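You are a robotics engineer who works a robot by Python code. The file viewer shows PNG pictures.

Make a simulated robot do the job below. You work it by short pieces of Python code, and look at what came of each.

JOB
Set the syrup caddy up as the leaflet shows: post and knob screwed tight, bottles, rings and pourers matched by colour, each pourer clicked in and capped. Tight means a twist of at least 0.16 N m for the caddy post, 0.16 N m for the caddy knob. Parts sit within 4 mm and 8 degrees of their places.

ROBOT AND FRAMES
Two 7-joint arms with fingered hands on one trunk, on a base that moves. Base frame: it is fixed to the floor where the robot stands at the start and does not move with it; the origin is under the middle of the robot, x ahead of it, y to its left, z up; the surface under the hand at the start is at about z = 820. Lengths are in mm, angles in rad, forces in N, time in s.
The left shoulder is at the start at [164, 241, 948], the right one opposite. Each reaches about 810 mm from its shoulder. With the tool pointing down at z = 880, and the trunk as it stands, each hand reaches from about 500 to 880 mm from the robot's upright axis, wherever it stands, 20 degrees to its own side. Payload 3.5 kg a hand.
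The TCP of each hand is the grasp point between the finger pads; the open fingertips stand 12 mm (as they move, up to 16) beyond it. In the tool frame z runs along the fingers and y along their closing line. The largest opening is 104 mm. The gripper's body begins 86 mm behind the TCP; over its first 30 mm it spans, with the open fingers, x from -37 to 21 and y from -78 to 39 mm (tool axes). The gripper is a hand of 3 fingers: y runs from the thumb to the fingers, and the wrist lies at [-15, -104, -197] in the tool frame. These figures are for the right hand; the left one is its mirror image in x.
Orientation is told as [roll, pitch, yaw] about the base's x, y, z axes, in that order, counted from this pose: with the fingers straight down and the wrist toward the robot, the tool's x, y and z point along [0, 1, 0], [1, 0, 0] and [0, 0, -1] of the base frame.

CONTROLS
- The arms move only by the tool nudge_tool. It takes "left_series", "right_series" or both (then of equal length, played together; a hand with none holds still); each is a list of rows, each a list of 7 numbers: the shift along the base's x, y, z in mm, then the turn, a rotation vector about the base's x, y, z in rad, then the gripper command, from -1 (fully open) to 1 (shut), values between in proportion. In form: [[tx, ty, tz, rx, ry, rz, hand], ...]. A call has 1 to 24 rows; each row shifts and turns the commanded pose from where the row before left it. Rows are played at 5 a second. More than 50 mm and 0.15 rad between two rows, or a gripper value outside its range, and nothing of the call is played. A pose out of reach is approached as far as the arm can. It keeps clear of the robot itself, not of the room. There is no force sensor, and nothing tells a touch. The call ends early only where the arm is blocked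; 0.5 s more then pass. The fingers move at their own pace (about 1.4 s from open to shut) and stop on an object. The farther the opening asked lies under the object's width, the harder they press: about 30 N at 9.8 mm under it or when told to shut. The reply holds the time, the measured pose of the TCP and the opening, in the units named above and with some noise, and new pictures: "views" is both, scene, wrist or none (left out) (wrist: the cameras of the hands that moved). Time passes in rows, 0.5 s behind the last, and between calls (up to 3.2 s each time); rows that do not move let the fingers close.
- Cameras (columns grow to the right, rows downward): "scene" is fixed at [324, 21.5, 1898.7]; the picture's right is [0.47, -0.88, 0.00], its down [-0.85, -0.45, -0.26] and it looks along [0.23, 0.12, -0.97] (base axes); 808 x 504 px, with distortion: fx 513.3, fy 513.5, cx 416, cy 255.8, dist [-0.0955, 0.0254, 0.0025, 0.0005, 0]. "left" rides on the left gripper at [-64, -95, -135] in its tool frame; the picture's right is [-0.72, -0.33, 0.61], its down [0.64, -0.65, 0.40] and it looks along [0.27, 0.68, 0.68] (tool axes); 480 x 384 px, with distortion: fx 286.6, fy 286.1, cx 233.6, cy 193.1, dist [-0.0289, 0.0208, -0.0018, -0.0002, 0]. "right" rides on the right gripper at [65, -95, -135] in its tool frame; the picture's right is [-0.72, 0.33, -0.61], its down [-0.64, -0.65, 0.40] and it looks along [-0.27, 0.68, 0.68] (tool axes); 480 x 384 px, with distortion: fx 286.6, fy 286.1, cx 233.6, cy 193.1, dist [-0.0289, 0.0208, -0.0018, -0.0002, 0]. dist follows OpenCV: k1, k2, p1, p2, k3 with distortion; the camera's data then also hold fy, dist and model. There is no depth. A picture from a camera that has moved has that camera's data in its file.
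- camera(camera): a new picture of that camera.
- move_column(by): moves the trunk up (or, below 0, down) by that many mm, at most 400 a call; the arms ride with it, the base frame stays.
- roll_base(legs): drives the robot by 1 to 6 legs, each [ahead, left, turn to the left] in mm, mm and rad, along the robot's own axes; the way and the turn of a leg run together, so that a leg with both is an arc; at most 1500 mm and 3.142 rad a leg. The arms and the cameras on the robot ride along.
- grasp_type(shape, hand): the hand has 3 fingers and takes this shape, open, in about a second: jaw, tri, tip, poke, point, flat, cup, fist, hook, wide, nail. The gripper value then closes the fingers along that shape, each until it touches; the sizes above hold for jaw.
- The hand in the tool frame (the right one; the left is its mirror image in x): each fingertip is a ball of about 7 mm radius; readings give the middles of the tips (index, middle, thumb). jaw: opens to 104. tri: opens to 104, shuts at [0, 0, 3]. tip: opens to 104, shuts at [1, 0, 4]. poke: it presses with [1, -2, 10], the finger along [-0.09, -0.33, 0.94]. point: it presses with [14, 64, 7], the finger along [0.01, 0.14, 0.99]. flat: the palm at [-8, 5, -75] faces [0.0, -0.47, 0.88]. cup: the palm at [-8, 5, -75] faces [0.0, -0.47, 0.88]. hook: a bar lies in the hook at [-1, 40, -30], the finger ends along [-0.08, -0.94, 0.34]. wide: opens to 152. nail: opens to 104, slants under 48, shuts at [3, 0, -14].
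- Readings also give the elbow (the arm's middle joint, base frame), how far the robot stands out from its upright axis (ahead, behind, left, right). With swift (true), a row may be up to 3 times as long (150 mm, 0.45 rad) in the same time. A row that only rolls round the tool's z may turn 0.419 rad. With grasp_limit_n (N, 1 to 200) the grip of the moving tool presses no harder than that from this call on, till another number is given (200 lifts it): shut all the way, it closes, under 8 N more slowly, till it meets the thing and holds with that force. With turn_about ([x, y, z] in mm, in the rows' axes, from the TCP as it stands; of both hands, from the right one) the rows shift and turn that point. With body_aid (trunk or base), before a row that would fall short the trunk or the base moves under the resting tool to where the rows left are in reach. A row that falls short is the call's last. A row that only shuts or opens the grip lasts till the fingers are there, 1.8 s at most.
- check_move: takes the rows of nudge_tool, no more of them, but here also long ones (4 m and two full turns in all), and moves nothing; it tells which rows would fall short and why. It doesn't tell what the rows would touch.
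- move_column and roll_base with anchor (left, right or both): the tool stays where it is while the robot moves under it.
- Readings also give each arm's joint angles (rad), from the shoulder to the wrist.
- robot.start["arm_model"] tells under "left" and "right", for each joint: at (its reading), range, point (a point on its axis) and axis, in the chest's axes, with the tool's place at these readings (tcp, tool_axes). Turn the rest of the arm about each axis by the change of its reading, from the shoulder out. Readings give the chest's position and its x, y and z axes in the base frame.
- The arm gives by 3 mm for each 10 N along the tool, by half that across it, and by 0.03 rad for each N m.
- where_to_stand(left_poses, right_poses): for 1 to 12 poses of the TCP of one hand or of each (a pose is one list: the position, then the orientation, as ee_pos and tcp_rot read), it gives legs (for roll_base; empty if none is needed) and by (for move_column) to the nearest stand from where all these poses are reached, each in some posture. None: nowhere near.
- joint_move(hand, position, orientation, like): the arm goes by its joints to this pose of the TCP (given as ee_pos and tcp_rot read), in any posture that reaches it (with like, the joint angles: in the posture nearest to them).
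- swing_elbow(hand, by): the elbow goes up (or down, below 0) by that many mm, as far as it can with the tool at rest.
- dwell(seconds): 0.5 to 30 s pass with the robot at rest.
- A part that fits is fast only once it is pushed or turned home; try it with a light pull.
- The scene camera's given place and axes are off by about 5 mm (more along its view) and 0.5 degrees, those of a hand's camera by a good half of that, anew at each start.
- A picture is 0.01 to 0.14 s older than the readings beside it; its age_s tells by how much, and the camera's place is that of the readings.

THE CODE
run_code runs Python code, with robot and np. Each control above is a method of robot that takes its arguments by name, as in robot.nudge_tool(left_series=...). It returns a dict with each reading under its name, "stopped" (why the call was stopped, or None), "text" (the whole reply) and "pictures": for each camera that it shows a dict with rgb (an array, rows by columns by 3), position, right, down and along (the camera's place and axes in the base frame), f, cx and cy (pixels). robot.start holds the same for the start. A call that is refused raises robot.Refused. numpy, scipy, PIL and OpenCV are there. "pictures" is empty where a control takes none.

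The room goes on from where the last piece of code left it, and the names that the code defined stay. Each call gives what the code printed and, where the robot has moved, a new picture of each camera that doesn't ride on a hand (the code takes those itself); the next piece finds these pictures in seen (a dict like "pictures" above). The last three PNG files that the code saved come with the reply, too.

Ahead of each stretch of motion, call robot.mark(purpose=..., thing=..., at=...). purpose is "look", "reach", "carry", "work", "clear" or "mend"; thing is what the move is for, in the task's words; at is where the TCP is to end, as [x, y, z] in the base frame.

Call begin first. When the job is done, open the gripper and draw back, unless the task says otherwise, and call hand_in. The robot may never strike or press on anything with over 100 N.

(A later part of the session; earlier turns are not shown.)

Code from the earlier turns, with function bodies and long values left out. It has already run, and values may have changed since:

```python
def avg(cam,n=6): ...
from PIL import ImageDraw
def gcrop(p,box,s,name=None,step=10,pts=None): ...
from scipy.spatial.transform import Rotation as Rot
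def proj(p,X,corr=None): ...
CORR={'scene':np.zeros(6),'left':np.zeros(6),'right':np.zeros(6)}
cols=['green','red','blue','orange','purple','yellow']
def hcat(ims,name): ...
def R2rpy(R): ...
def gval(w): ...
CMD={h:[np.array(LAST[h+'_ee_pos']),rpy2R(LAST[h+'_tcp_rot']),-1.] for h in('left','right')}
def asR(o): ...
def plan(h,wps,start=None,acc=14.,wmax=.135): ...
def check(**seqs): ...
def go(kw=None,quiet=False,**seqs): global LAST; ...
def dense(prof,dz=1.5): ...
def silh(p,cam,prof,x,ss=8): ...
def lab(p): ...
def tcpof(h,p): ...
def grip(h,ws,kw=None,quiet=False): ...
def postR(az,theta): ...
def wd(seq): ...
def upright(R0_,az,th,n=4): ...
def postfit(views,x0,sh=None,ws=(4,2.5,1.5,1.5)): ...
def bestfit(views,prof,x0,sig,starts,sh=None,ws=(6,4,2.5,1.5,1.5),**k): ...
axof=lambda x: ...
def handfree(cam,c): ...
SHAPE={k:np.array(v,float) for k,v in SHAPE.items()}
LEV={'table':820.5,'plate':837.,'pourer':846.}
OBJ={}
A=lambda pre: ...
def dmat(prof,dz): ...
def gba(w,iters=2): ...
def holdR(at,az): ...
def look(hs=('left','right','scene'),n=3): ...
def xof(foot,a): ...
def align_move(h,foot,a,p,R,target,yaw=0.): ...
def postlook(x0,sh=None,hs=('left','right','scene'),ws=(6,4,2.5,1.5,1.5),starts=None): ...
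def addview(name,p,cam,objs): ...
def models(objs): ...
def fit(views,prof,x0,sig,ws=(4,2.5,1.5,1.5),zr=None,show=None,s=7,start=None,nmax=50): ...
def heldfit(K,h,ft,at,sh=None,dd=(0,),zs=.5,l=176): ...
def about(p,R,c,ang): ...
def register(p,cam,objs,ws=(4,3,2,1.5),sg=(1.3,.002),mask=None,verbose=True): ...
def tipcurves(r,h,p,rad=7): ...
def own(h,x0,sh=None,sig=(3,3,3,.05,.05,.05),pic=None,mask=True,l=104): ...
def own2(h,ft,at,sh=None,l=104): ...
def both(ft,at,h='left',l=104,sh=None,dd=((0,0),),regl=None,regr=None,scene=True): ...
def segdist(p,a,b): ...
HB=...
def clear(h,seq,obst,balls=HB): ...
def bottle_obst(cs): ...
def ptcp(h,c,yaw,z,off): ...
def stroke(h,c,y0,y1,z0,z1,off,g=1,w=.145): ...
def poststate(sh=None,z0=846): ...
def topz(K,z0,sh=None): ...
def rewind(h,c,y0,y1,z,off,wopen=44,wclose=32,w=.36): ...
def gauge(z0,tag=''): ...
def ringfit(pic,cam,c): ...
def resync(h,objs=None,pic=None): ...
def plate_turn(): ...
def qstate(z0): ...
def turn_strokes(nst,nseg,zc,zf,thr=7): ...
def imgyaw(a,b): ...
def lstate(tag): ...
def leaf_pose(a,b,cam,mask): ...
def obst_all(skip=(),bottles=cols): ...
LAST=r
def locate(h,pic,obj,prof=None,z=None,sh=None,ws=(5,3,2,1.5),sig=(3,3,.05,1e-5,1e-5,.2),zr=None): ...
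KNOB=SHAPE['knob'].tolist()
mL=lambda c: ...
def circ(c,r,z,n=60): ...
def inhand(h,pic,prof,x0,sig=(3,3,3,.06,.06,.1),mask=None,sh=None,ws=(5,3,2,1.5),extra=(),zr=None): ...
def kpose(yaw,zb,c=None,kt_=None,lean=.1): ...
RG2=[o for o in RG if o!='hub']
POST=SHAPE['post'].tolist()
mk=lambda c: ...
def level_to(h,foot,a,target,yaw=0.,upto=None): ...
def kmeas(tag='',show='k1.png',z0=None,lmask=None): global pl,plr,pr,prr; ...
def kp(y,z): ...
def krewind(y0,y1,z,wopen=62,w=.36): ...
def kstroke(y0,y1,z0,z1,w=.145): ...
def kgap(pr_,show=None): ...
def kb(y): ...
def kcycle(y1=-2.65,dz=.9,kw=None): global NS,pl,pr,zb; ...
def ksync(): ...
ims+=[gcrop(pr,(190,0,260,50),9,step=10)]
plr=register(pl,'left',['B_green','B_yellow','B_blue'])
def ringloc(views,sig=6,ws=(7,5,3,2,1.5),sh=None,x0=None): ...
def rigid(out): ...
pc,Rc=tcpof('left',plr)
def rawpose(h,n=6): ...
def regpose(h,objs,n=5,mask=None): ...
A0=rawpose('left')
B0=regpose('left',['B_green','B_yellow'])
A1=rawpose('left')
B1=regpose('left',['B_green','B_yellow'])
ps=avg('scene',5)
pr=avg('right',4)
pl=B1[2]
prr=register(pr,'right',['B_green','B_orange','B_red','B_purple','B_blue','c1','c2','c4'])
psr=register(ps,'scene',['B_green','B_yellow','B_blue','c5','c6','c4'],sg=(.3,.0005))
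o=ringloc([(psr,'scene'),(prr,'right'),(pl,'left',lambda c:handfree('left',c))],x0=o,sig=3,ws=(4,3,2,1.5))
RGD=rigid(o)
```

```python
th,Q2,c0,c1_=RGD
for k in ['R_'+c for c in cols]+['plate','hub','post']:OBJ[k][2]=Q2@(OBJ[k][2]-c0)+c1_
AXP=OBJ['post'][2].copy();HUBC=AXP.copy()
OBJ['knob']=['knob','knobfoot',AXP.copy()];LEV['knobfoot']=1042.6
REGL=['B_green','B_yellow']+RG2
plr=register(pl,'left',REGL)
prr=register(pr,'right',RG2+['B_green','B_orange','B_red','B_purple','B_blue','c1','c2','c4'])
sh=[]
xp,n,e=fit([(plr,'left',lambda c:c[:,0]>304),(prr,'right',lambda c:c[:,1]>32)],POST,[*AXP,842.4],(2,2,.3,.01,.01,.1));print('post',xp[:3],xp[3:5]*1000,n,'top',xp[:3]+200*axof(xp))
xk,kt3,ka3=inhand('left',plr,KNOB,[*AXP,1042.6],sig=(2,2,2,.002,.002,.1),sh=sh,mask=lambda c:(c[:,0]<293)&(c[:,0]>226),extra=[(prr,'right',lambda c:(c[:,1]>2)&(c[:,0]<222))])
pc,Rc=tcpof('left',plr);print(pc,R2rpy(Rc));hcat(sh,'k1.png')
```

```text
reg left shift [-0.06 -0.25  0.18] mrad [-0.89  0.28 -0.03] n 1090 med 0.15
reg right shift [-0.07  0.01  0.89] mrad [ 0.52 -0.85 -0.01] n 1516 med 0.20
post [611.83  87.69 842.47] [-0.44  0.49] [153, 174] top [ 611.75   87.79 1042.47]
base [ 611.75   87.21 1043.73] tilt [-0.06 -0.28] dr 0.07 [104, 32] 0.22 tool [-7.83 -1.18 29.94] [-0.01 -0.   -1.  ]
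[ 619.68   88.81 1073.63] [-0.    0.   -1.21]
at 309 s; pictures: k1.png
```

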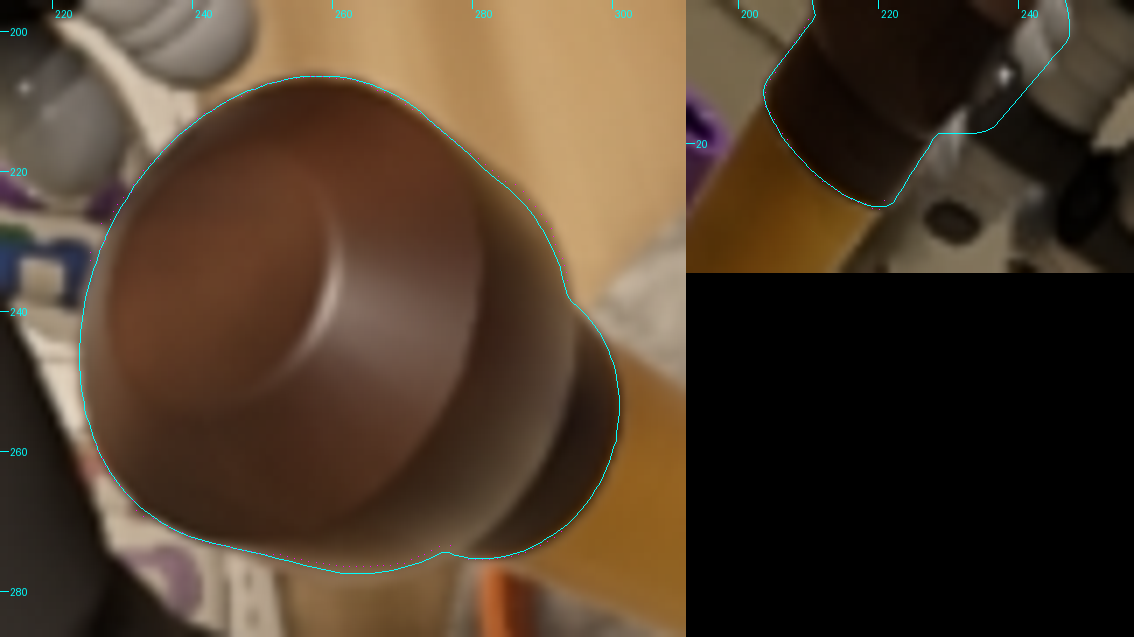

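```python
AXT=np.array([611.75,87.5])
CMD['left']=[pc,Rc,CMD['left'][2]]
Y=-1.2;p1=np.r_[AXT,1075.3]-asR(Y)@[-.5,-.8,0]
robot.mark(purpose='work',thing='caddy knob',at=[float(v) for v in p1])
r=go(left=[(p1,asR(Y),gval(54)),(p1,asR(Y),gval(46)),(p1,asR(Y),1.),(p1,asR(Y),1.)],kw=dict(grasp_limit_n=20))
MK=lambda c:((c[:,0]>304)|(c[:,1]<200))
def st(tag):
    p,R,q=regpose('left',REGL,6,MK);e=Rot.from_matrix(R@CMD['left'][1].T).as_rotvec()*1000
    print(tag,'d',p-CMD['left'][0],'mrad',e,'tips',LAST['left_fingertips']);return p,R,q
S0_=st('gripped')
r=go(left=[(p1,asR(Y-a),1.) for a in (.03,.075,.12)])
S1_=st('twisted')
gcrop(S1_[2],(190,180,400,340),4,'k1.png',step=20)
```

```text
t=311.3 left pos [613.2, 86.1, 1076.6] rot [0.004, -0.007, -1.199] err [ 0.7 -0.8  1.3] mrad [-5. -6.  1.] w 33.9 q [2.248, 0.895, -2.044, 2.182, 1.71, -0.724, 0.211] elb [501.0, 453.6, 1321.6]
gripped d [ 0.48 -0.55 -0.91] mrad [-0.99 -5.27  1.39] tips [[-7.3, 21.7, 2.7], [9.6, 21.7, 3.8], [0.7, -25.5, 1.6]]
t=312.8 left pos [613.4, 87.5, 1076.6] rot [0.003, -0.005, -1.314] err [0.9 0.6 1.3] mrad [-4. -4.  6.] w 30.6 q [2.201, 0.901, -1.997, 2.135, 1.834, -0.75, -0.009] elb [503.6, 451.8, 1314.1]
twisted d [ 0.24 -0.47 -0.15] mrad [-0.98 -5.03  5.78] tips [[-8.2, 21.5, 4.1], [9.6, 21.7, 3.8], [0.5, -25.4, 3.3]]
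at 313 s; pictures: scene, k1.png
```

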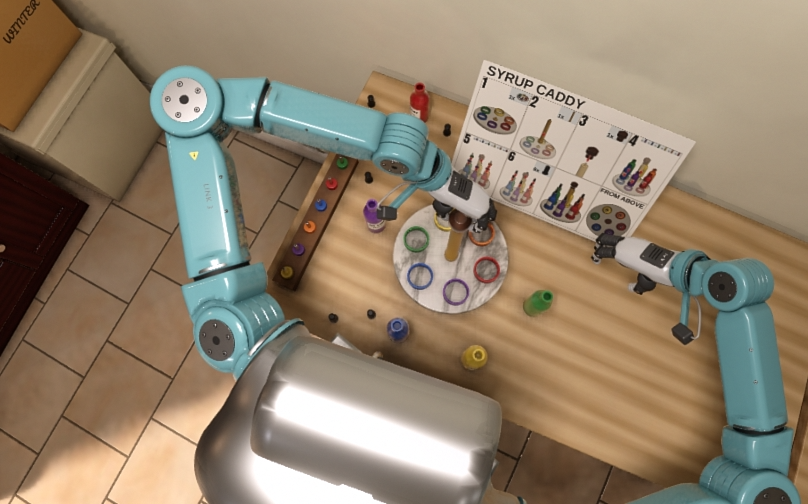

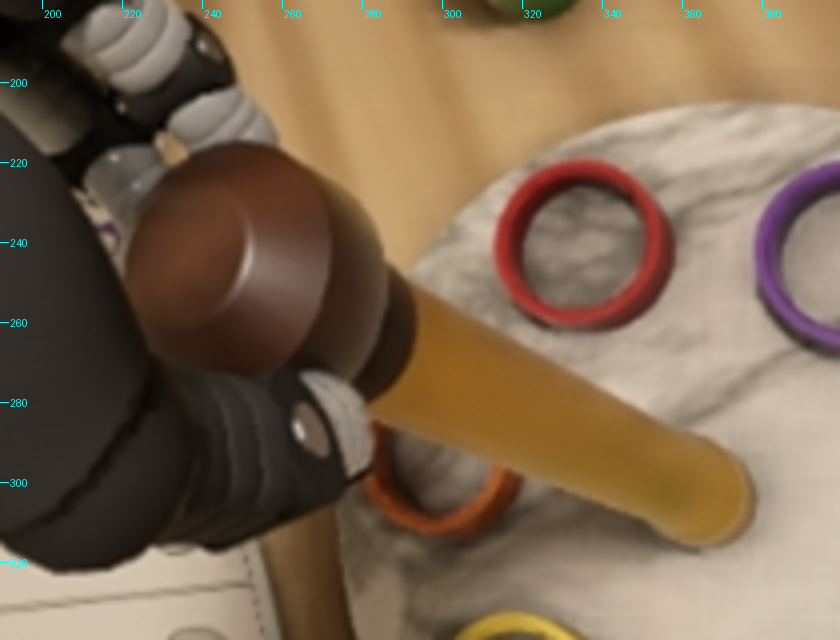

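```python
r=go(left=[(p1,asR(Y-a),1.) for a in (.16,.22,.28,.32)])
S2_=st('twisted')
gcrop(S2_[2],(190,180,400,340),4,'k1.png',step=20)
print([(a,b) for a,b,c_ in plate_turn()])
```

```text
t=314.1 left pos [613.1, 87.7, 1076.6] rot [0.002, -0.005, -1.516] err [0.6 0.8 1.3] mrad [-5. -2.  4.] w 30.4 q [2.105, 0.895, -1.916, 2.047, 2.011, -0.822, -0.354] elb [510.9, 447.8, 1301.7]
twisted d [ 0.14 -0.11 -0.08] mrad [-2.9  -3.17  3.08] tips [[-8.2, 21.5, 4.1], [9.0, 22.0, 4.2], [-0.5, -24.7, 2.5]]
[('green', 4), ('red', -1), ('blue', 2), ('purple', -4)]
at 314 s; pictures: scene, k1.png
```

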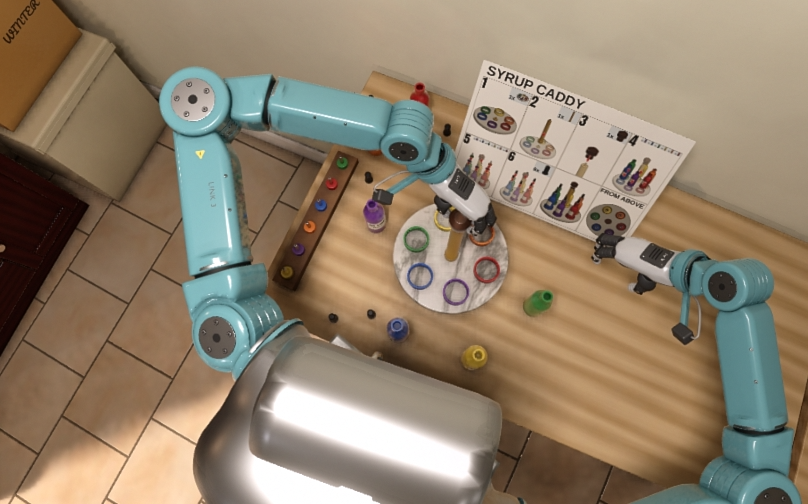

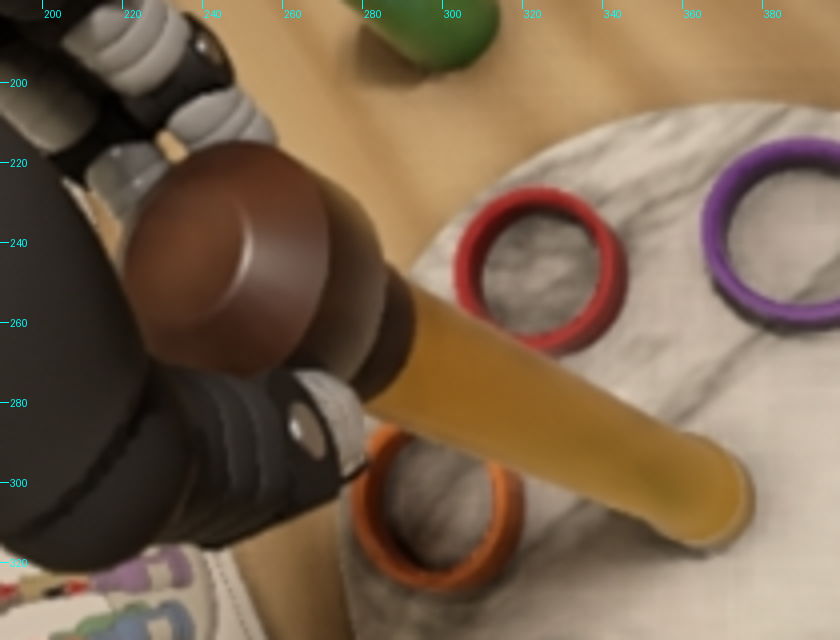

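```python
pr=avg('right',8)
prr=register(pr,'right',RG2+['post','B_green','B_orange'],verbose=False,mask=lambda c:c[:,1]>33)
box=(195,0,245,40);s=20
g=np.clip((np.asarray(pr['rgb'],float)/255)**.5*255,0,255).astype(np.uint8);q=dict(prr);q['rgb']=g
im=gcrop(q,box,s,step=10);dr=ImageDraw.Draw(im)
for rr,z,col in ((12.3,1042.5,'cyan'),(12.6,1042.5+14,'yellow'),(19.4,1042.5+20.5,'lime')):
    u=proj(prr,circ(AXT,rr,z,40),CORR['right'])
    for a,b in u:dr.ellipse([(a-box[0]+.5)*s-2,(b-box[1]+.5)*s-2,(a-box[0]+.5)*s+2,(b-box[1]+.5)*s+2],fill=col)
hcat([im,gcrop(q,box,s,step=10)],'k1.png')
```

```text
at 314 s; pictures: k1.png
```

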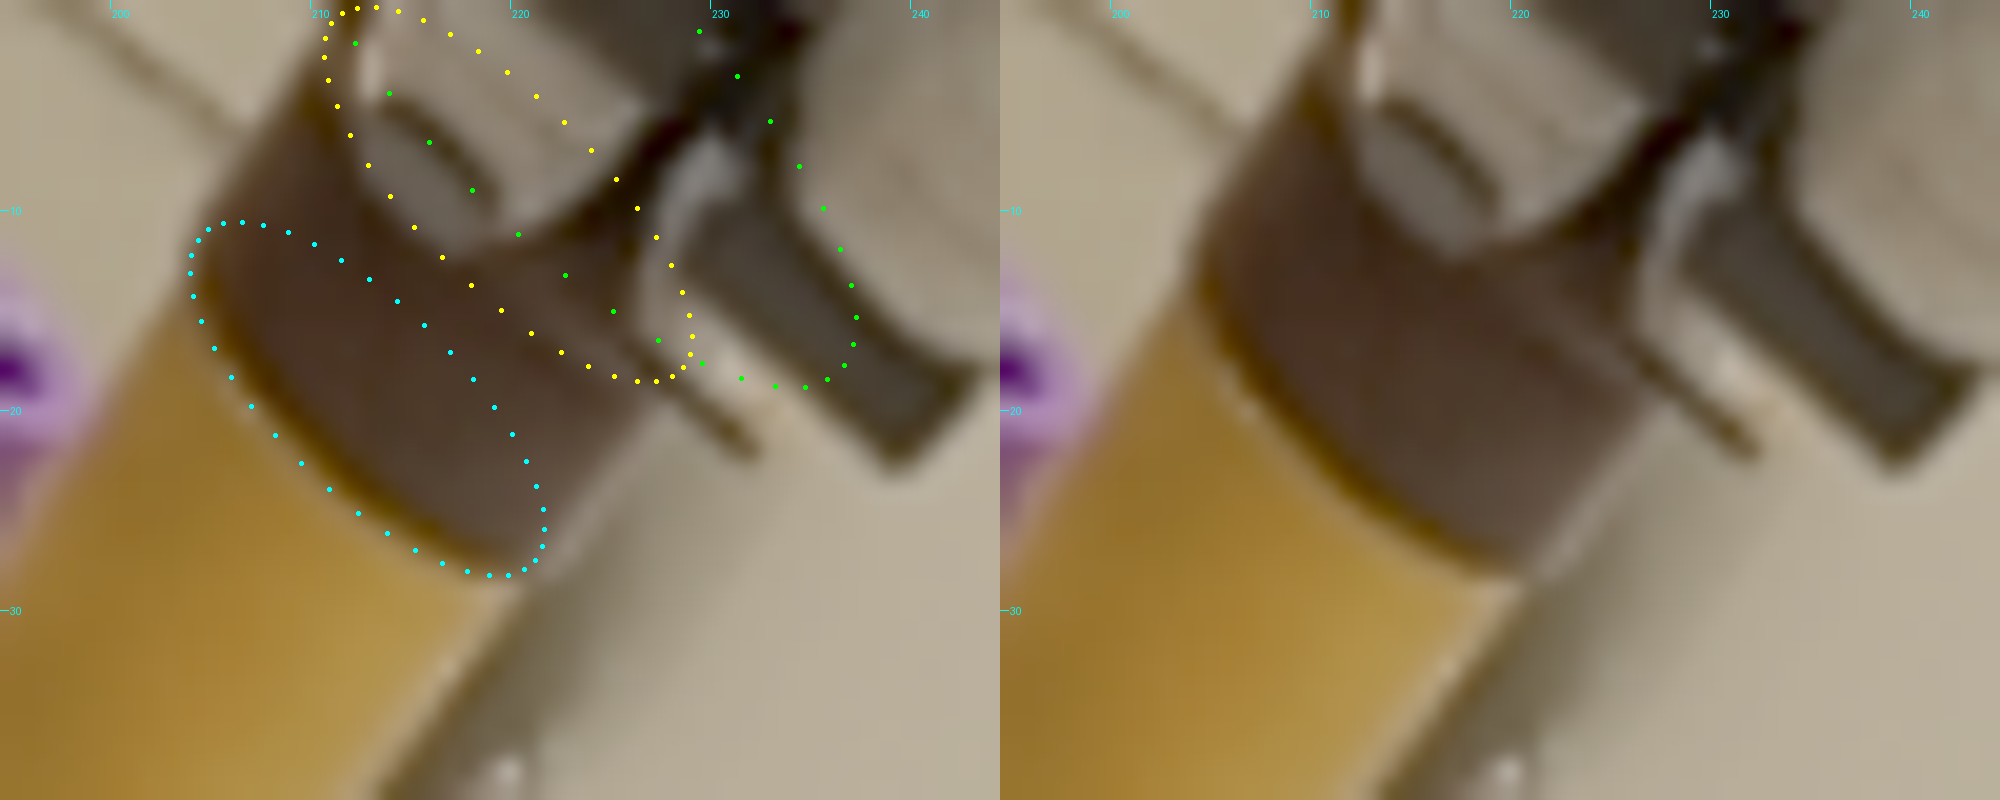

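```python
A=.32;hist=[]
for i in range(3):
    r=go(left=[(p1+[0,0,-.07*(i+1)],asR(Y-A-a),1.) for a in (.06,.17,.29,.35)],quiet=True);A+=.35
    p,R,q=st('A=%.2f w=%.1f'%(A,r['left_grip_width']));e=Rot.from_matrix(R@CMD['left'][1].T).as_rotvec()[2]*1000
    print('   reading',r['left_tcp_rot'][2]-(Y-A))
    if e>7 or np.linalg.norm((p-CMD['left'][0])[:2])>2:break
gcrop(q,(190,180,400,340),4,'k1.png',step=20)
print([(a,b) for a,b,c_ in plate_turn()])
```

```text
A=0.67 w=29.8 d [-0.22 -0.7   0.01] mrad [-4.49 -0.57  2.34] tips [[-8.2, 21.5, 4.1], [8.3, 21.0, 4.3], [0.1, -26.4, 3.6]]
   reading 0.0009999999999998899
A=1.02 w=29.8 d [-0.73  0.03  0.24] mrad [-5.98  2.89  6.44] tips [[-8.2, 21.5, 4.1], [8.3, 21.0, 4.3], [-0.2, -25.1, 3.3]]
   reading 0.0029999999999996696
A=1.37 w=29.7 d [-0.63 -0.23  0.86] mrad [-5.19  5.17  2.2 ] tips [[-8.2, 21.5, 4.1], [8.3, 21.0, 4.3], [-0.9, -26.4, 3.3]]
   reading 4.440892098500626e-16
[('green', 4), ('red', -1), ('blue', 2), ('purple', -4)]
at 318 s; pictures: scene, k1.png
```

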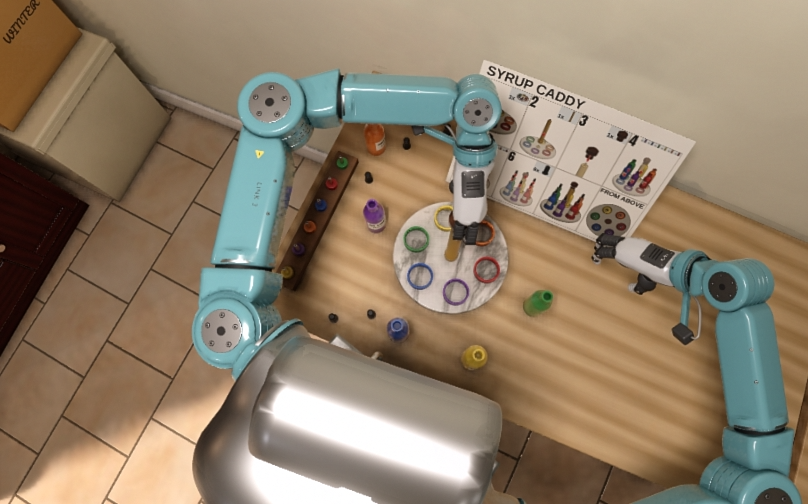

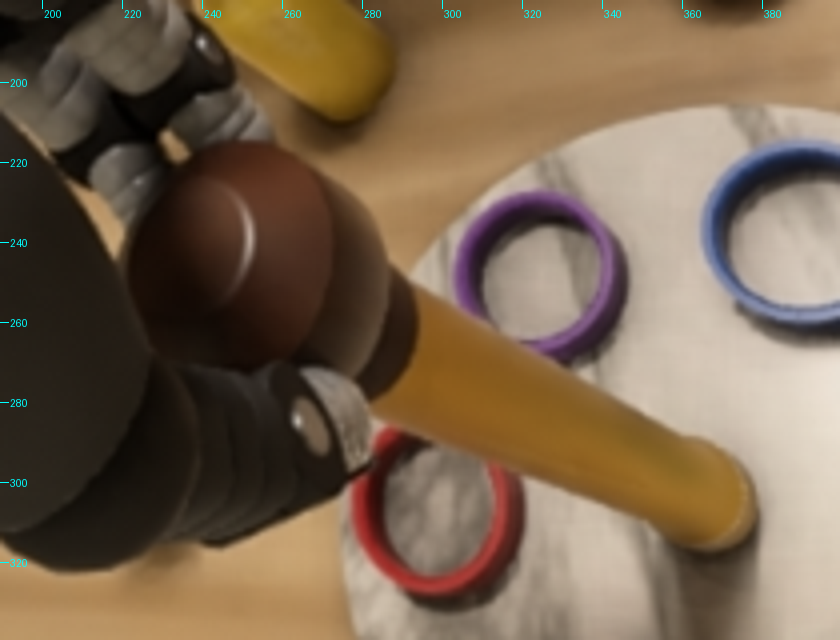

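```python
def kgap(pr_):
    p=register(pr_,'right',RG2+['post','B_green','B_orange'],verbose=False,mask=lambda c:c[:,1]>33)
    g=np.asarray(p['rgb'],float).sum(2)
    from scipy.ndimage import map_coordinates as mc
    xs=np.arange(230.,234.1,1.);ys=np.arange(12,27,.1);out=[]
    for x_ in xs:
        v=mc(g,[ys,np.full_like(ys,x_)],order=1);th=(v[:10].mean()+v[-10:].mean())/2;out.append(ys[np.argmax(v>th)])
    ye=np.mean(out);ests=[]
    for z in (1042,1046):
        c=silh(p,'right',dense(KNOB),np.r_[AXT,z,0,0,0],ss=6)[0];m=(c[:,0]>229.8)&(c[:,0]<234.5)&(c[:,1]>10);ests.append(np.polyval(np.polyfit(c[m,0],c[m,1],1),xs.mean()))
    return 1042+4*(ye-ests[0])/(ests[1]-ests[0]),ye,ests
def springback(w=62):
    A0=rawpose('left');B0=regpose('left',REGL,6,MK)
    r=grip('left',[w],quiet=True)
    A1=rawpose('left');B1=regpose('left',REGL,6,MK)
    for a,b in ((A0,A1),(B0,B1)):print('moved',b[0]-a[0],'mrad',Rot.from_matrix(b[1]@a[1].T).as_rotvec()*1000)
    print('free d',B1[0]-CMD['left'][0],Rot.from_matrix(B1[1]@CMD['left'][1].T).as_rotvec()*1000)
    return B1
print(kgap(avg('right',6)))
B1=springback()
pr=avg('right',6);print(kgap(pr));gcrop(pr,(190,0,260,50),11,'k1.png',step=10)
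```

```text
(np.float64(1042.795156820631), np.float64(18.439999999999976), [np.float64(19.02072034821037), np.float64(16.0994332101609)])
moved [ 1.18  0.34 -0.93] mrad [ 1.25 -2.18  2.68]
moved [0.22 1.46 0.86] mrad [ 1.21 -1.17  2.17]
free d [-0.4   1.23  1.73] [-3.98  4.04  4.32]
(np.float64(1042.8113787964119), np.float64(18.899999999999974), [np.float64(19.495197328646682), np.float64(16.560945996081553)])
at 319 s; pictures: scene, k1.png
```

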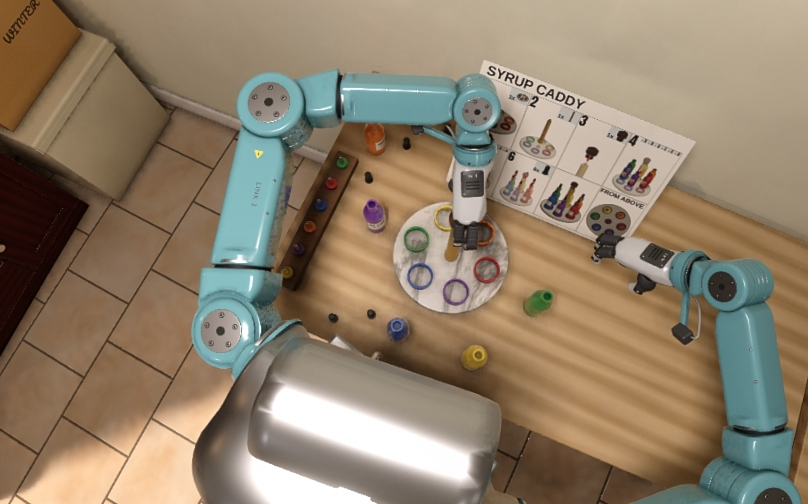

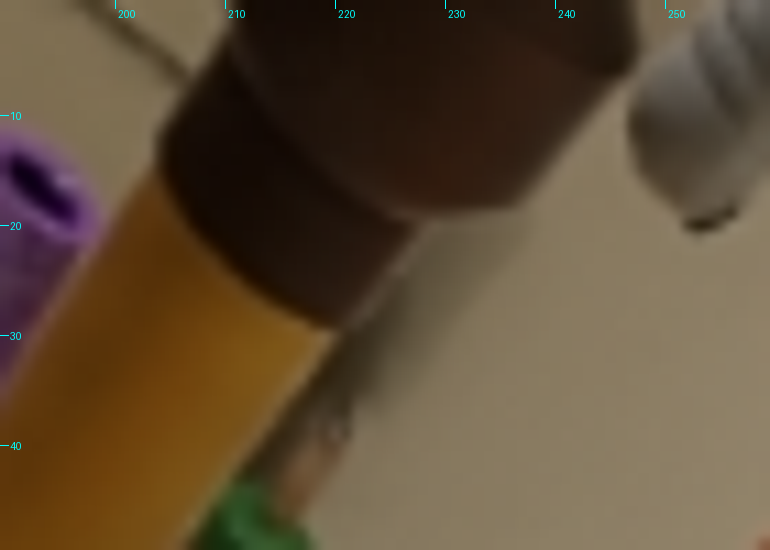

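```python
CMD['left']=[B1[0],B1[1],CMD['left'][2]]
Y=-.1;y0=R2rpy(B1[1])[2]
mid=np.r_[AXT,1075.]
n=8;u=np.r_[.5,np.ones(n-2),.5];t=np.cumsum(u)/u.sum()
robot.mark(purpose='work',thing='caddy knob',at=[float(v) for v in mid])
r=go(left=[(mid,asR(y0),gval(62))]+[(mid,asR(y0+(Y-y0)*k),gval(62)) for k in t],quiet=True)
REGL=['B_green','B_yellow','B_orange','B_red']+RG2
p,R,q=st('open');CMD['left']=[p,R,CMD['left'][2]]
p1=np.r_[AXT,1074.6]-asR(Y)@[-.3,-1.2,0]
r=go(left=[(p1,asR(Y),gval(50)),(p1,asR(Y),1.)],quiet=True)
p,R,q=st('gripped');e0=Rot.from_matrix(R@CMD['left'][1].T).as_rotvec()[2]*1000;rd0=r['left_tcp_rot'][2]-Y
A=0
for i in range(4):
    r=go(left=[(p1+[0,0,-.05*(i+1)],asR(Y-A-a),1.) for a in (.06,.17,.29,.35)],quiet=True);A+=.35
    p,R,q=st('A=%.2f w=%.1f'%(A,r['left_grip_width']));e=Rot.from_matrix(R@CMD['left'][1].T).as_rotvec()[2]*1000
    print('   lag %.1f reading %.1f'%(e-e0,(r['left_tcp_rot'][2]-(Y-A)-rd0)*1000))
    if e-e0>6 or np.linalg.norm((p-CMD['left'][0])[:2])>2.5:break
gcrop(q,(190,180,400,340),4,'k1.png',step=20)
print([(a,b) for a,b,c_ in plate_turn()])
```

```text
open d [ 1.08 -2.28 -0.38] mrad [-4.85  3.73 -4.14] tips [[-8.7, 37.9, 4.4], [9.4, 37.9, 4.7], [0.5, -38.8, 3.0]]
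gripped d [-0.14  0.57 -0.11] mrad [ 7.37 -1.47  3.94] tips [[-9.6, 22.1, 5.5], [9.7, 22.1, 3.6], [-0.1, -26.7, 2.9]]
A=0.35 w=29.8 d [ 0.29  0.63 -0.37] mrad [ 9.08 -2.78  3.68] tips [[-10.1, 21.6, 3.9], [8.6, 21.4, 2.8], [-1.4, -25.2, 2.9]]
   lag -0.3 reading -1.0
A=0.70 w=29.7 d [ 0.1  -0.41 -0.25] mrad [ 6.13 -3.79  4.35] tips [[-10.1, 21.6, 3.9], [8.6, 21.4, 2.8], [-1.4, -25.2, 2.9]]
   lag 0.4 reading -0.0
A=1.05 w=29.2 d [ 0.32  0.33 -0.13] mrad [ 3.39 -7.05  9.3 ] tips [[-10.2, 23.0, 3.6], [9.9, 21.1, 2.9], [-2.7, -24.9, 2.3]]
   lag 5.4 reading 3.0
A=1.40 w=29.4 d [ 0.74 -0.01 -0.43] mrad [-6.78 -2.14 13.75] tips [[-8.5, 22.6, 4.1], [9.9, 21.1, 2.9], [-2.3, -23.5, 3.1]]
   lag 9.8 reading 9.0
[('green', 4), ('red', -1), ('blue', 0), ('purple', -4)]
at 328 s; pictures: scene, k1.png
```

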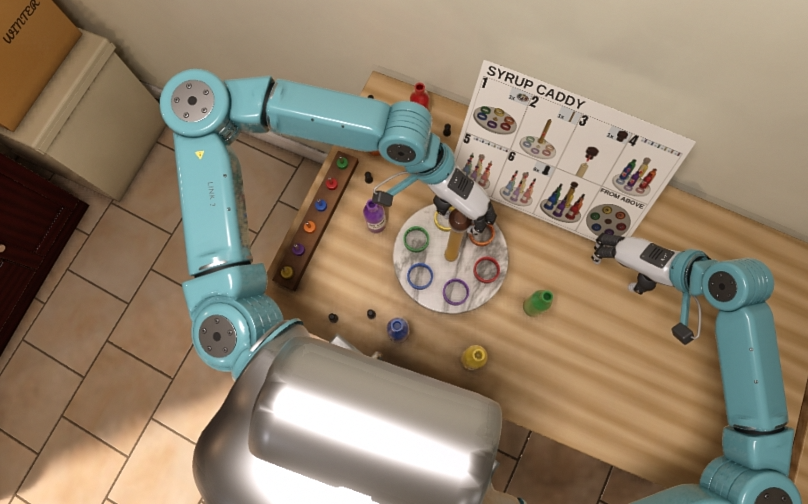

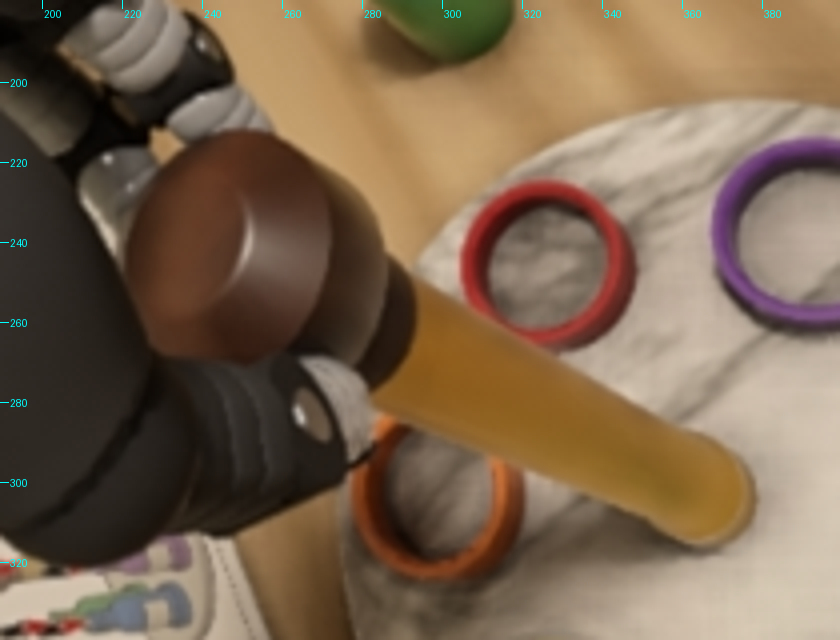

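```python
robot.mark(purpose='clear',thing='caddy knob',at=[float(v) for v in p1])
B1=springback(66)
print([(a,b) for a,b,c_ in plate_turn()])
gcrop(B1[2],(190,180,400,340),4,'k1.png',step=20)
```

```text
moved [-2.17  1.79  0.82] mrad [ 1.53 -2.27 -8.55]
moved [-1.92  0.73  0.42] mrad [ 1.42 -0.93 -8.26]
free d [-1.18  0.73 -0.01] [-5.37 -3.03  5.49]
[('green', 4), ('red', -1), ('blue', 0), ('purple', -4)]
at 330 s; pictures: scene, k1.png
```

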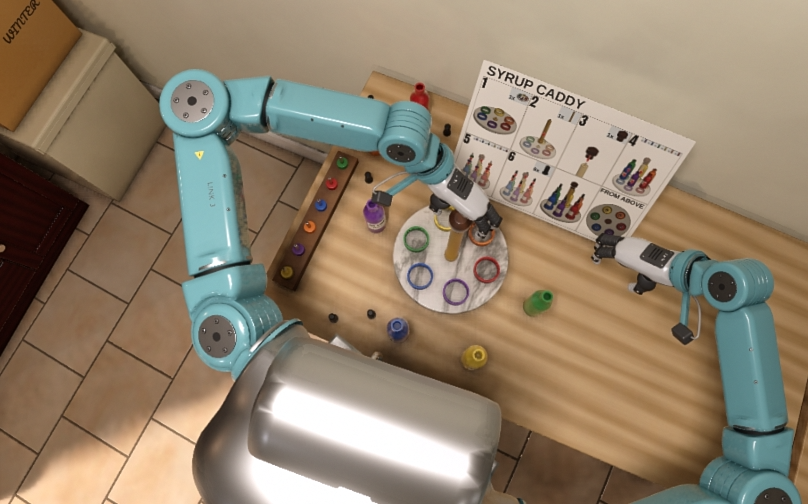

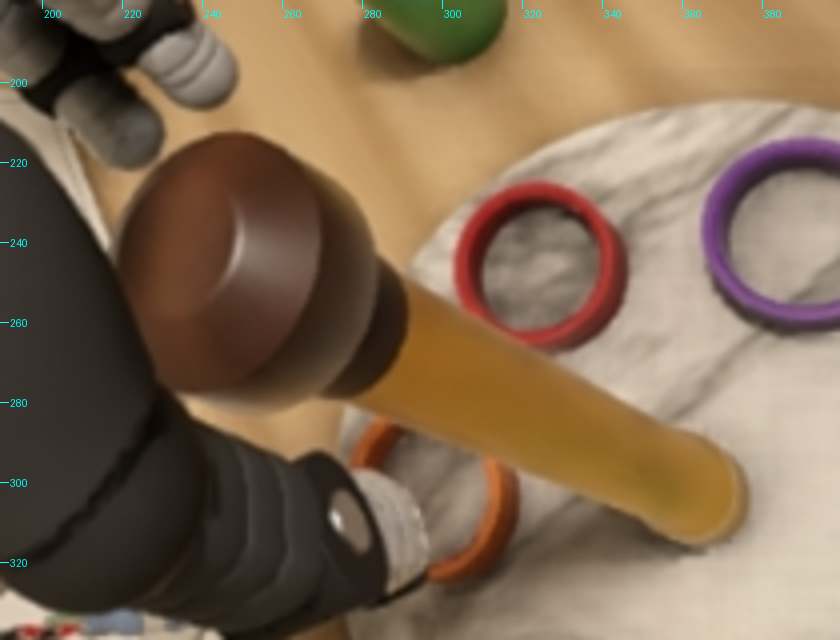

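```python
CMD['left']=[B1[0],B1[1],CMD['left'][2]]
LEV['knobfoot']=1042.6
def zof(o):return float(LEV[OBJ[o][1]])
def OB(skip=()):
    d={'post':(np.r_[AXP,850],np.r_[AXP,1045],12.5),'knob':(np.r_[AXP,1064],np.r_[AXP,1070],21)}
    for o,(ty,lv,xy) in OBJ.items():
        if o in skip:continue
        z=zof(o)
        if ty=='bottle':d[o]=(np.r_[xy,z+15],np.r_[xy,z+76],21.4);d[o+'_n']=(np.r_[xy,z+100],np.r_[xy,z+117],11.5)
        elif ty=='pourer':d[o]=(np.r_[xy,z+4],np.r_[xy,z+5],13);d[o+'_s']=(np.r_[xy,z+10],np.r_[xy,z+38],4)
        elif ty=='cap':d[o]=(np.r_[xy,z+6],np.r_[xy,z+25],8)
    return {k:v for k,v in d.items() if k not in skip}
def balls(w,load=None):
    b=[((s*9,y,z),r_) for s in (1,-1) for y,z,r_ in ((w/2+7,4,8),(w/2+16,-15,10),(w*.3+33,-42,12))]
    b+=[((3,25,-75),26),((0,-w/2-7,3),8),((0,-w/2-13,-15),11),((0,-w/4-29,-45),22)]+HB[3:]
    if load=='bottle':b+=[((0,0,z),22) for z in (45,70,98)]+[((0,0,15),13)]
    if load=='small':b+=[((0,0,8),13),((0,0,20),9)]
    return b
LP=np.array([761,181,820.]);LN=np.cross(np.array([805,-237,820.])-LP,np.array([910,191,1085.])-LP);LN/=np.linalg.norm(LN);LN*=-np.sign(LN[0]);LU=np.array([44,-418,0.])/420.3
def clr(h,seq,skip=(),load=None,w=None,lim=30):
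    ob=OB(skip);out={};m=np.array([1,1,1.]) if h=='left' else np.array([-1,1,1.])
    S=[];prev=CMD[h]
    for s in seq:S+=[((prev[0]+s[0])/2,s[1],s[2]),s];prev=s
    for i,(q,Q,g) in enumerate(S):
        B=balls(w if w is not None else max(10,(1-g)*52),load);C=q+(np.array([b[0] for b in B])*m)@Q.T;rad=np.array([b[1] for b in B])
        for nm,(a,b,r_) in ob.items():
            t=np.clip((C-a)@(b-a)/((b-a)@(b-a)),0,1);d=np.linalg.norm(C-a-t[:,None]*(b-a),axis=1)-rad-r_;j=d.argmin()
            if d[j]<out.get(nm,(lim,))[0]:out[nm]=(int(d[j]),i//2,int(j))
        u=(C-LP)@LU;d=np.hypot(np.hypot((C-LP)@LN,np.maximum(0,np.maximum(-u,u-420))),np.maximum(0,C[:,2]-1085))-rad;j=d.argmin()
        if d[j]<out.get('leaflet',(lim,))[0]:out['leaflet']=(int(d[j]),i//2,int(j))
    return out
def XY(o):return np.array(OBJ[o][2],float)
def P3(xy,z):return np.r_[np.array(xy,float)[:2],z]
def mk_(purpose,thing,at):robot.mark(purpose=purpose,thing=thing,at=[round(float(v),1) for v in at])
ZN=934.5
p0=CMD['left'][0];Yp=-1.0;c=XY('B_purple')
seq=plan('left',[(p0+[0,0,42],-1.5,gval(64),25,18),(P3(c*.8+.2*p0[:2],1095),-1.15,gval(56),45,60),(P3(c,ZN+32),Yp,gval(52),40)])
print(len(seq),clr('left',seq),wd(seq));print(check(left=seq+[(P3(c,ZN),asR(Yp),0)]))
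print(clr('left',[(P3(c,ZN),asR(Yp),gval(50))][-1:]*2,skip=('post','knob')))
```

```text
11 {'post': (28, 0, 3), 'knob': (7, 3, 3), 'B_purple_n': (22, 10, 7)} [348, 352, 348, 331, 318, 308, 301, 298, 299, 301, 301]
(12, 'every row is in reach')
{'B_purple': (18, 0, 7), 'B_purple_n': (12, 0, 7)}
at 330 s; pictures: scene
```

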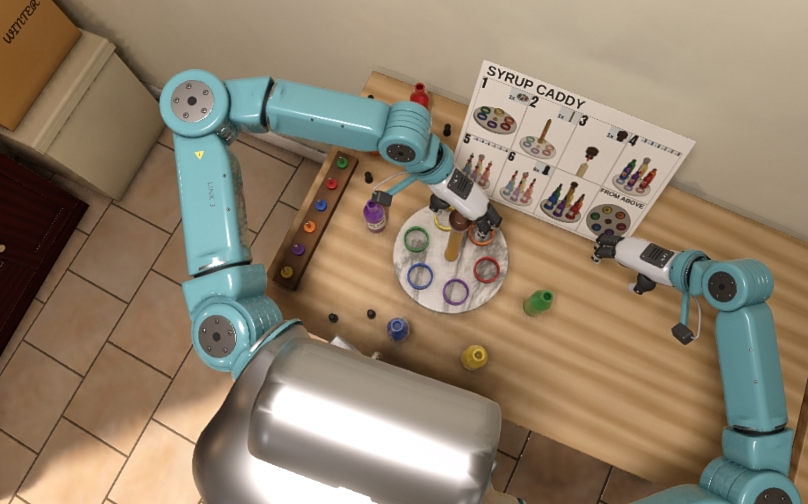

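```python
seq=plan('left',[(p0+[0,0,54],-1.5,gval(64),25,16),(P3(c*.8+.2*p0[:2],1095),-1.15,gval(56),45,60),(P3(c,ZN+32),Yp,gval(52),40)])
print(clr('left',seq))
mk_('reach','purple bottle',P3(c,ZN))
r=go(left=seq,kw=dict(grasp_limit_n=15))
ALLO=lambda skip=():[o for o in OBJ if o not in skip and o not in ('hub',) and OBJ[o][0] in ('bottle','ring','cap','plate','post')]
def hover_fix(h,obj,prof=None,name='k1.png',skip=(),mask=None,zr=None):
    p=avg(h,3);q=register(p,h,ALLO((obj,)+tuple(skip)));sh=[]
    ty,lv,xy=OBJ[obj];prof=prof or SHAPE[ty].tolist()
    x,n,e=fit([(q,h,(lambda c:handfree(h,c)) if mask is None else mask)],prof,[*xy,zof(obj)],(3,3,.05,1e-5,1e-5,.15),ws=(5,3,2,1.5),show=sh,zr=zr)
    pc,Rc=tcpof(h,q);print(obj,x[:2],'shift',x[:2]-xy,n,round(e,2),'| tcp-cmd',pc-CMD[h][0],Rot.from_matrix(Rc@CMD[h][1].T).as_rotvec()*1000)
    hcat([gcrop(p,(0,0,480,384),1.8,step=40)]+sh,name);return x,pc,Rc,n[0],e
x,pc,Rc,n,e=hover_fix('left','B_purple')
```

```text
{'post': (28, 0, 3), 'knob': (11, 0, 3), 'B_purple_n': (22, 10, 7)}
t=332.2 left pos [602.1, 270.5, 967.3] rot [-0.002, 0.001, -1.007] err [-0.1  1.2  0.8] mrad [-0.  2. -7.] w 52.8 q [1.941, 1.559, -2.058, 2.253, 1.546, -0.756, -0.194] elb [358.1, 555.3, 1218.7]
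reg left shift [ 0.26 -1.15 -0.17] mrad [-1.29  1.01  0.6 ] n 1850 med 0.21
B_purple [602.39 268.9 ] shift [ 0.23 -0.41] [155] 0.29 | tcp-cmd [-0.65  0.22 -0.23] [ 2.76  2.21 -4.99]
at 332 s; pictures: scene, k1.png
```

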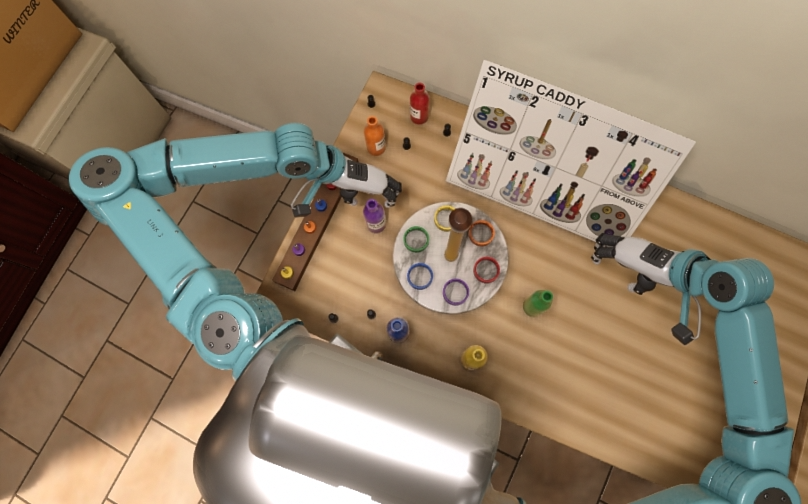

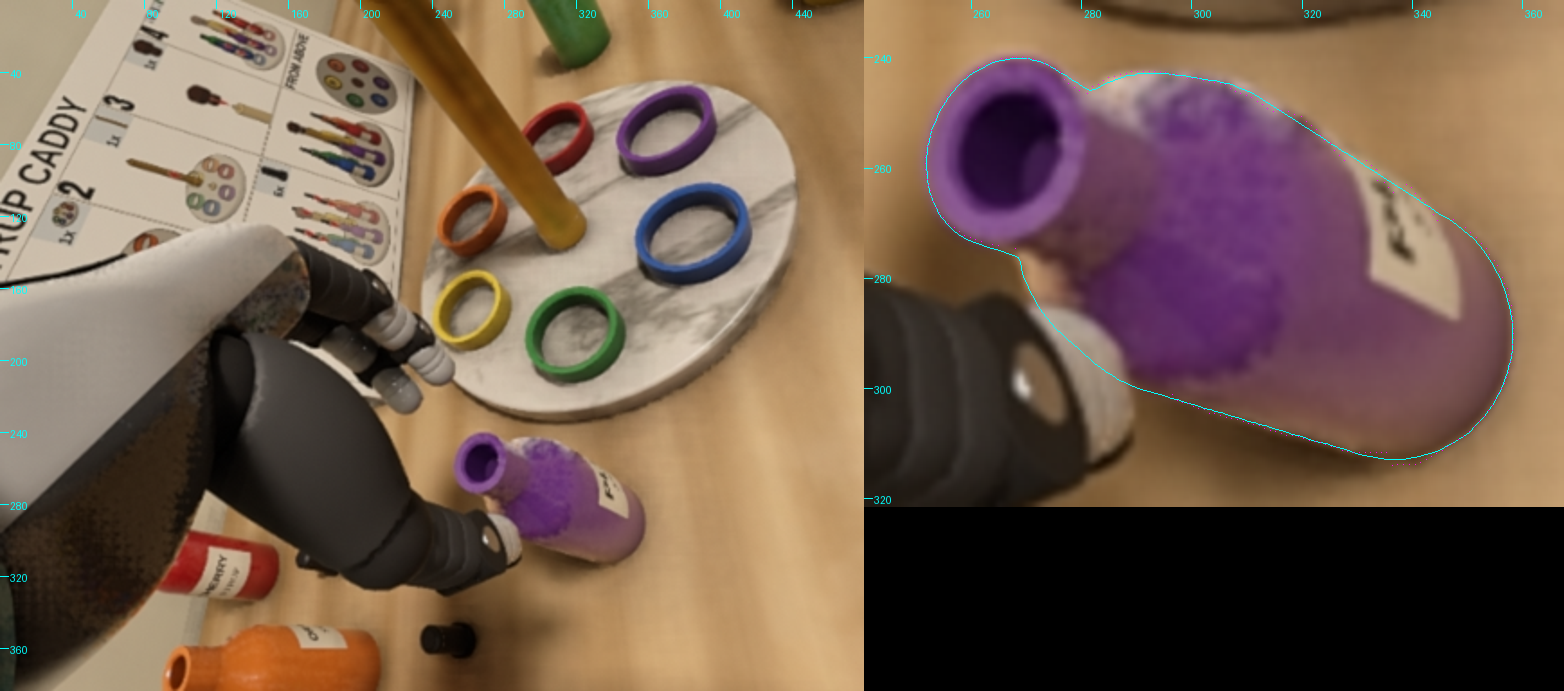

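```python
def pick(h,c,z,yaw,pc,Rc,w0=44,w1=34,off=(0,-.5),lim=15,R=None,v=14):
    CMD[h]=[pc,Rc,CMD[h][2]];R=asR(yaw) if R is None else R
    p=P3(c,z)-R@[off[0],off[1],0]
    seq=plan(h,[(p+[0,0,12],R,gval(w0),v,4),(p,R,gval(w0-3),9)])+[(p,R,gval(w1)),(p,R,1.),(p,R,1.)]
    r=go(kw=dict(grasp_limit_n=lim),**{h:seq});print(r[h+'_fingertips']);return r
r=pick('left',x[:2],ZN,Yp,pc,Rc)
w0=r['left_grip_width'];pa=avg('left',2)
mk_('carry','purple bottle',P3(XY('R_purple'),839+114.5))
r=go(left=plan('left',[(CMD['left'][0]+[0,0,14],Yp,1,7)]));print(r['left_fingertips'])
pb=avg('left',2)
hcat([gcrop(pa,(190,180,400,340),4,step=20),gcrop(pb,(190,180,400,340),4,step=20)],'k1.png')
```

```text
t=335.7 left pos [603.9, 268.8, 935.5] rot [-0.001, 0.002, -0.998] err [1.2 0.3 1. ] mrad [1. 2. 2.] w 12.2 q [1.864, 1.524, -2.1, 2.225, 1.464, -0.651, -0.166] elb [371.3, 556.3, 1216.9]
[[-10.1, 12.0, 4.6], [8.6, 14.0, 4.0], [0.0, -15.9, 3.3]]
t=336.8 left pos [604.1, 268.9, 950.0] rot [-0.002, 0.002, -0.998] err [1.4 0.4 1.5] mrad [1. 3. 2.] w 11.2 q [1.885, 1.538, -2.068, 2.239, 1.496, -0.698, -0.169] elb [367.8, 556.4, 1217.9]
[[-9.4, 12.5, 5.6], [9.6, 13.0, 4.2], [-0.3, -15.4, 3.0]]
at 337 s; pictures: scene, k1.png
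```

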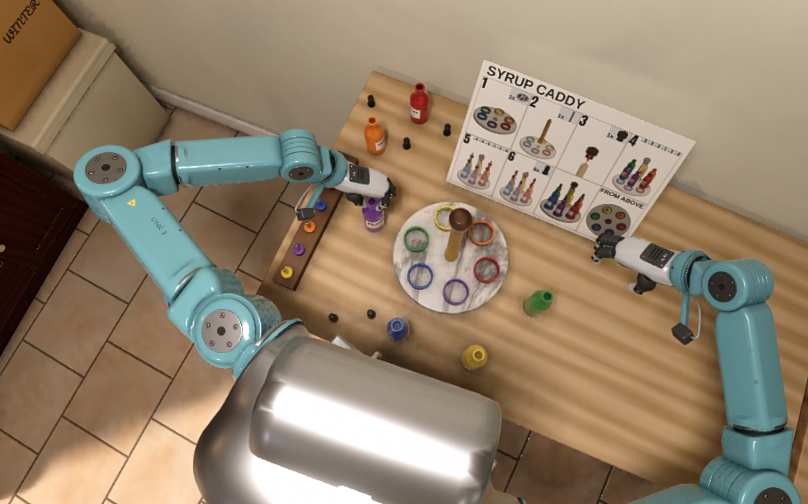

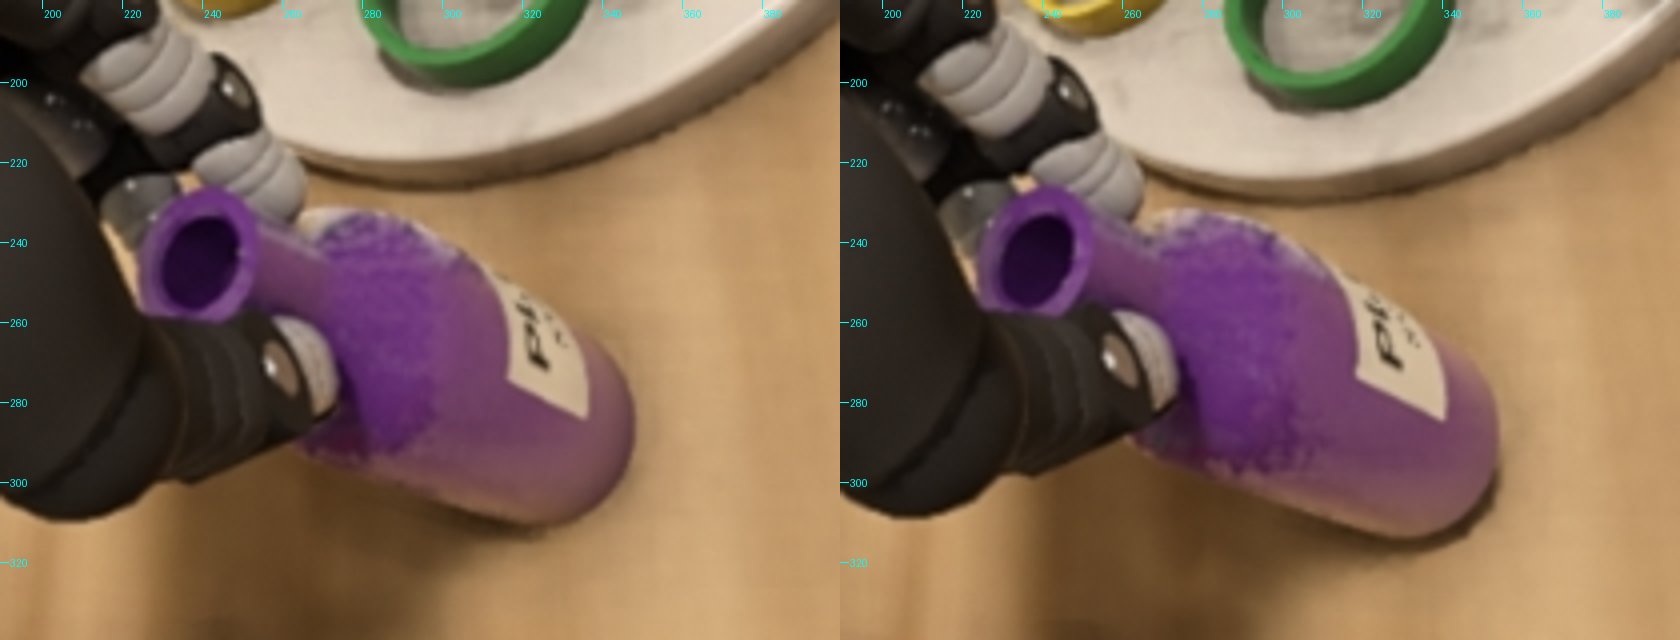

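```python
BOTP=SHAPE['bottle'].tolist()
def bmask(h):
    def m(c):
        u=c[:,0] if h=='left' else 467-c[:,0]
        return (u>282)|((u>226)&(u<252)&(c[:,1]<250)&(c[:,1]>220))
    return m
def bhand(h,p,sh=None,extra=(),x0=None,reg=True,skip=()):
    q=register(p,h,ALLO(skip),verbose=False,mask=lambda c:~((np.abs((c[:,0] if h=='left' else 467-c[:,0])-300)<70)&(np.abs(c[:,1]-272)<55))) if reg else p
    pc,Rc=tcpof(h,q);neck=pc+Rc@[0,-.7,3.5]
    x=None
    for ws in ((8,6,4),(3,2,1.5)):
        x,n,e=fit([(q,h,bmask(h))]+list(extra),BOTP,neck-[0,0,111] if x0 is None else x0,(6,6,2,.06,.06,.1),ws=ws,show=sh if ws[0]==3 else None,start=x)
    a=axof(x);print('foot',x[:3],'tilt',x[3:5]*1000,n,round(e,2),'| tool foot',Rc.T@(x[:3]-pc),'neck',Rc.T@(x[:3]+a*111-pc),'tcp-cmd',pc-CMD[h][0])
    return x,pc,Rc,q
sh=[]
pn=avg('left',3)
for p_ in (pa,pb,pn):x,pc,Rc,q=bhand('left',p_,sh,skip=('B_purple',))
hcat(sh,'k1.png')
```

```text
foot [601.14 270.   822.99] tilt [-1.63 -3.83] [128] 0.29 | tool foot [ -0.37  -1.98 112.64] neck [-0.73 -1.96  1.64] tcp-cmd [ -0.02  -0.16 -12.88]
foot [596.4  271.9  836.21] tilt [ 51.53 -25.47] [160] 0.27 | tool foot [ -3.33  -6.11 113.2 ] neck [-0.14 -1.03  2.37] tcp-cmd [ 0.14 -0.2   0.89]
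foot [596.49 271.91 835.93] tilt [ 52.79 -26.29] [158] 0.27 | tool foot [ -3.26  -6.07 113.48] neck [ 0.   -0.83  2.65] tcp-cmd [ 0.14 -0.19  0.89]
at 337 s; pictures: none, as the robot has not moved
```

```python
def hold_pose(ft,at,yaw,target):
    R=asR(yaw);a=R@at;w=np.cross(a/np.linalg.norm(a),[0,0,1.]);R=Rot.from_rotvec(w).as_matrix()@R
    return np.array(target,float)-R@ft,R
ft=Rc.T@(x[:3]-pc);at=Rc.T@axof(x)
CMD['left']=[pc,Rc,1.]
ph,Rh=hold_pose(ft,at,Yp,P3(XY('R_purple'),866))
p0=CMD['left'][0]
seq=plan('left',[(P3(p0,1000)+[-8,-8,0],Yp,1,22,25),([528,185,1003],Yp,1,32,50),(P3(ph,1000)+[-8,12,0],Rh,1,30,18),(ph,Rh,1,12)],acc=8)
print(len(seq),clr('left',seq,skip=('B_purple',),load='bottle',w=20),wd(seq));n,t=check(left=seq);print(t)
if t.startswith('every'):
    r=go(left=seq);print(r['left_fingertips'])
    sh=[];pl=avg('left',3);pr=avg('right',3)
    x,pc,Rc,q=bhand('left',pl,sh,skip=('B_purple','R_purple'))
    hcat([gcrop(pl,(120,100,480,384),2.6,step=20)]+sh+[gcrop(pr,(40,0,200,160),4.5,step=20)],'k1.png')
```

```text
14 {'knob': (18, 9, 6), 'post': (27, 8, 2)} [304, 299, 292, 274, 248, 225, 210, 206, 211, 219, 229, 239, 247, 249]
left hand would fall short: row 6, 7, 8 (row 6: joint 4 at its end (1 is at the shoulder); short by 15.0 mm and 0.0 rad; another posture of the arm reaches the last pose; with body_aid the robot looks for a place from which the rows are in reach)
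at 337 s; pictures: scene
```

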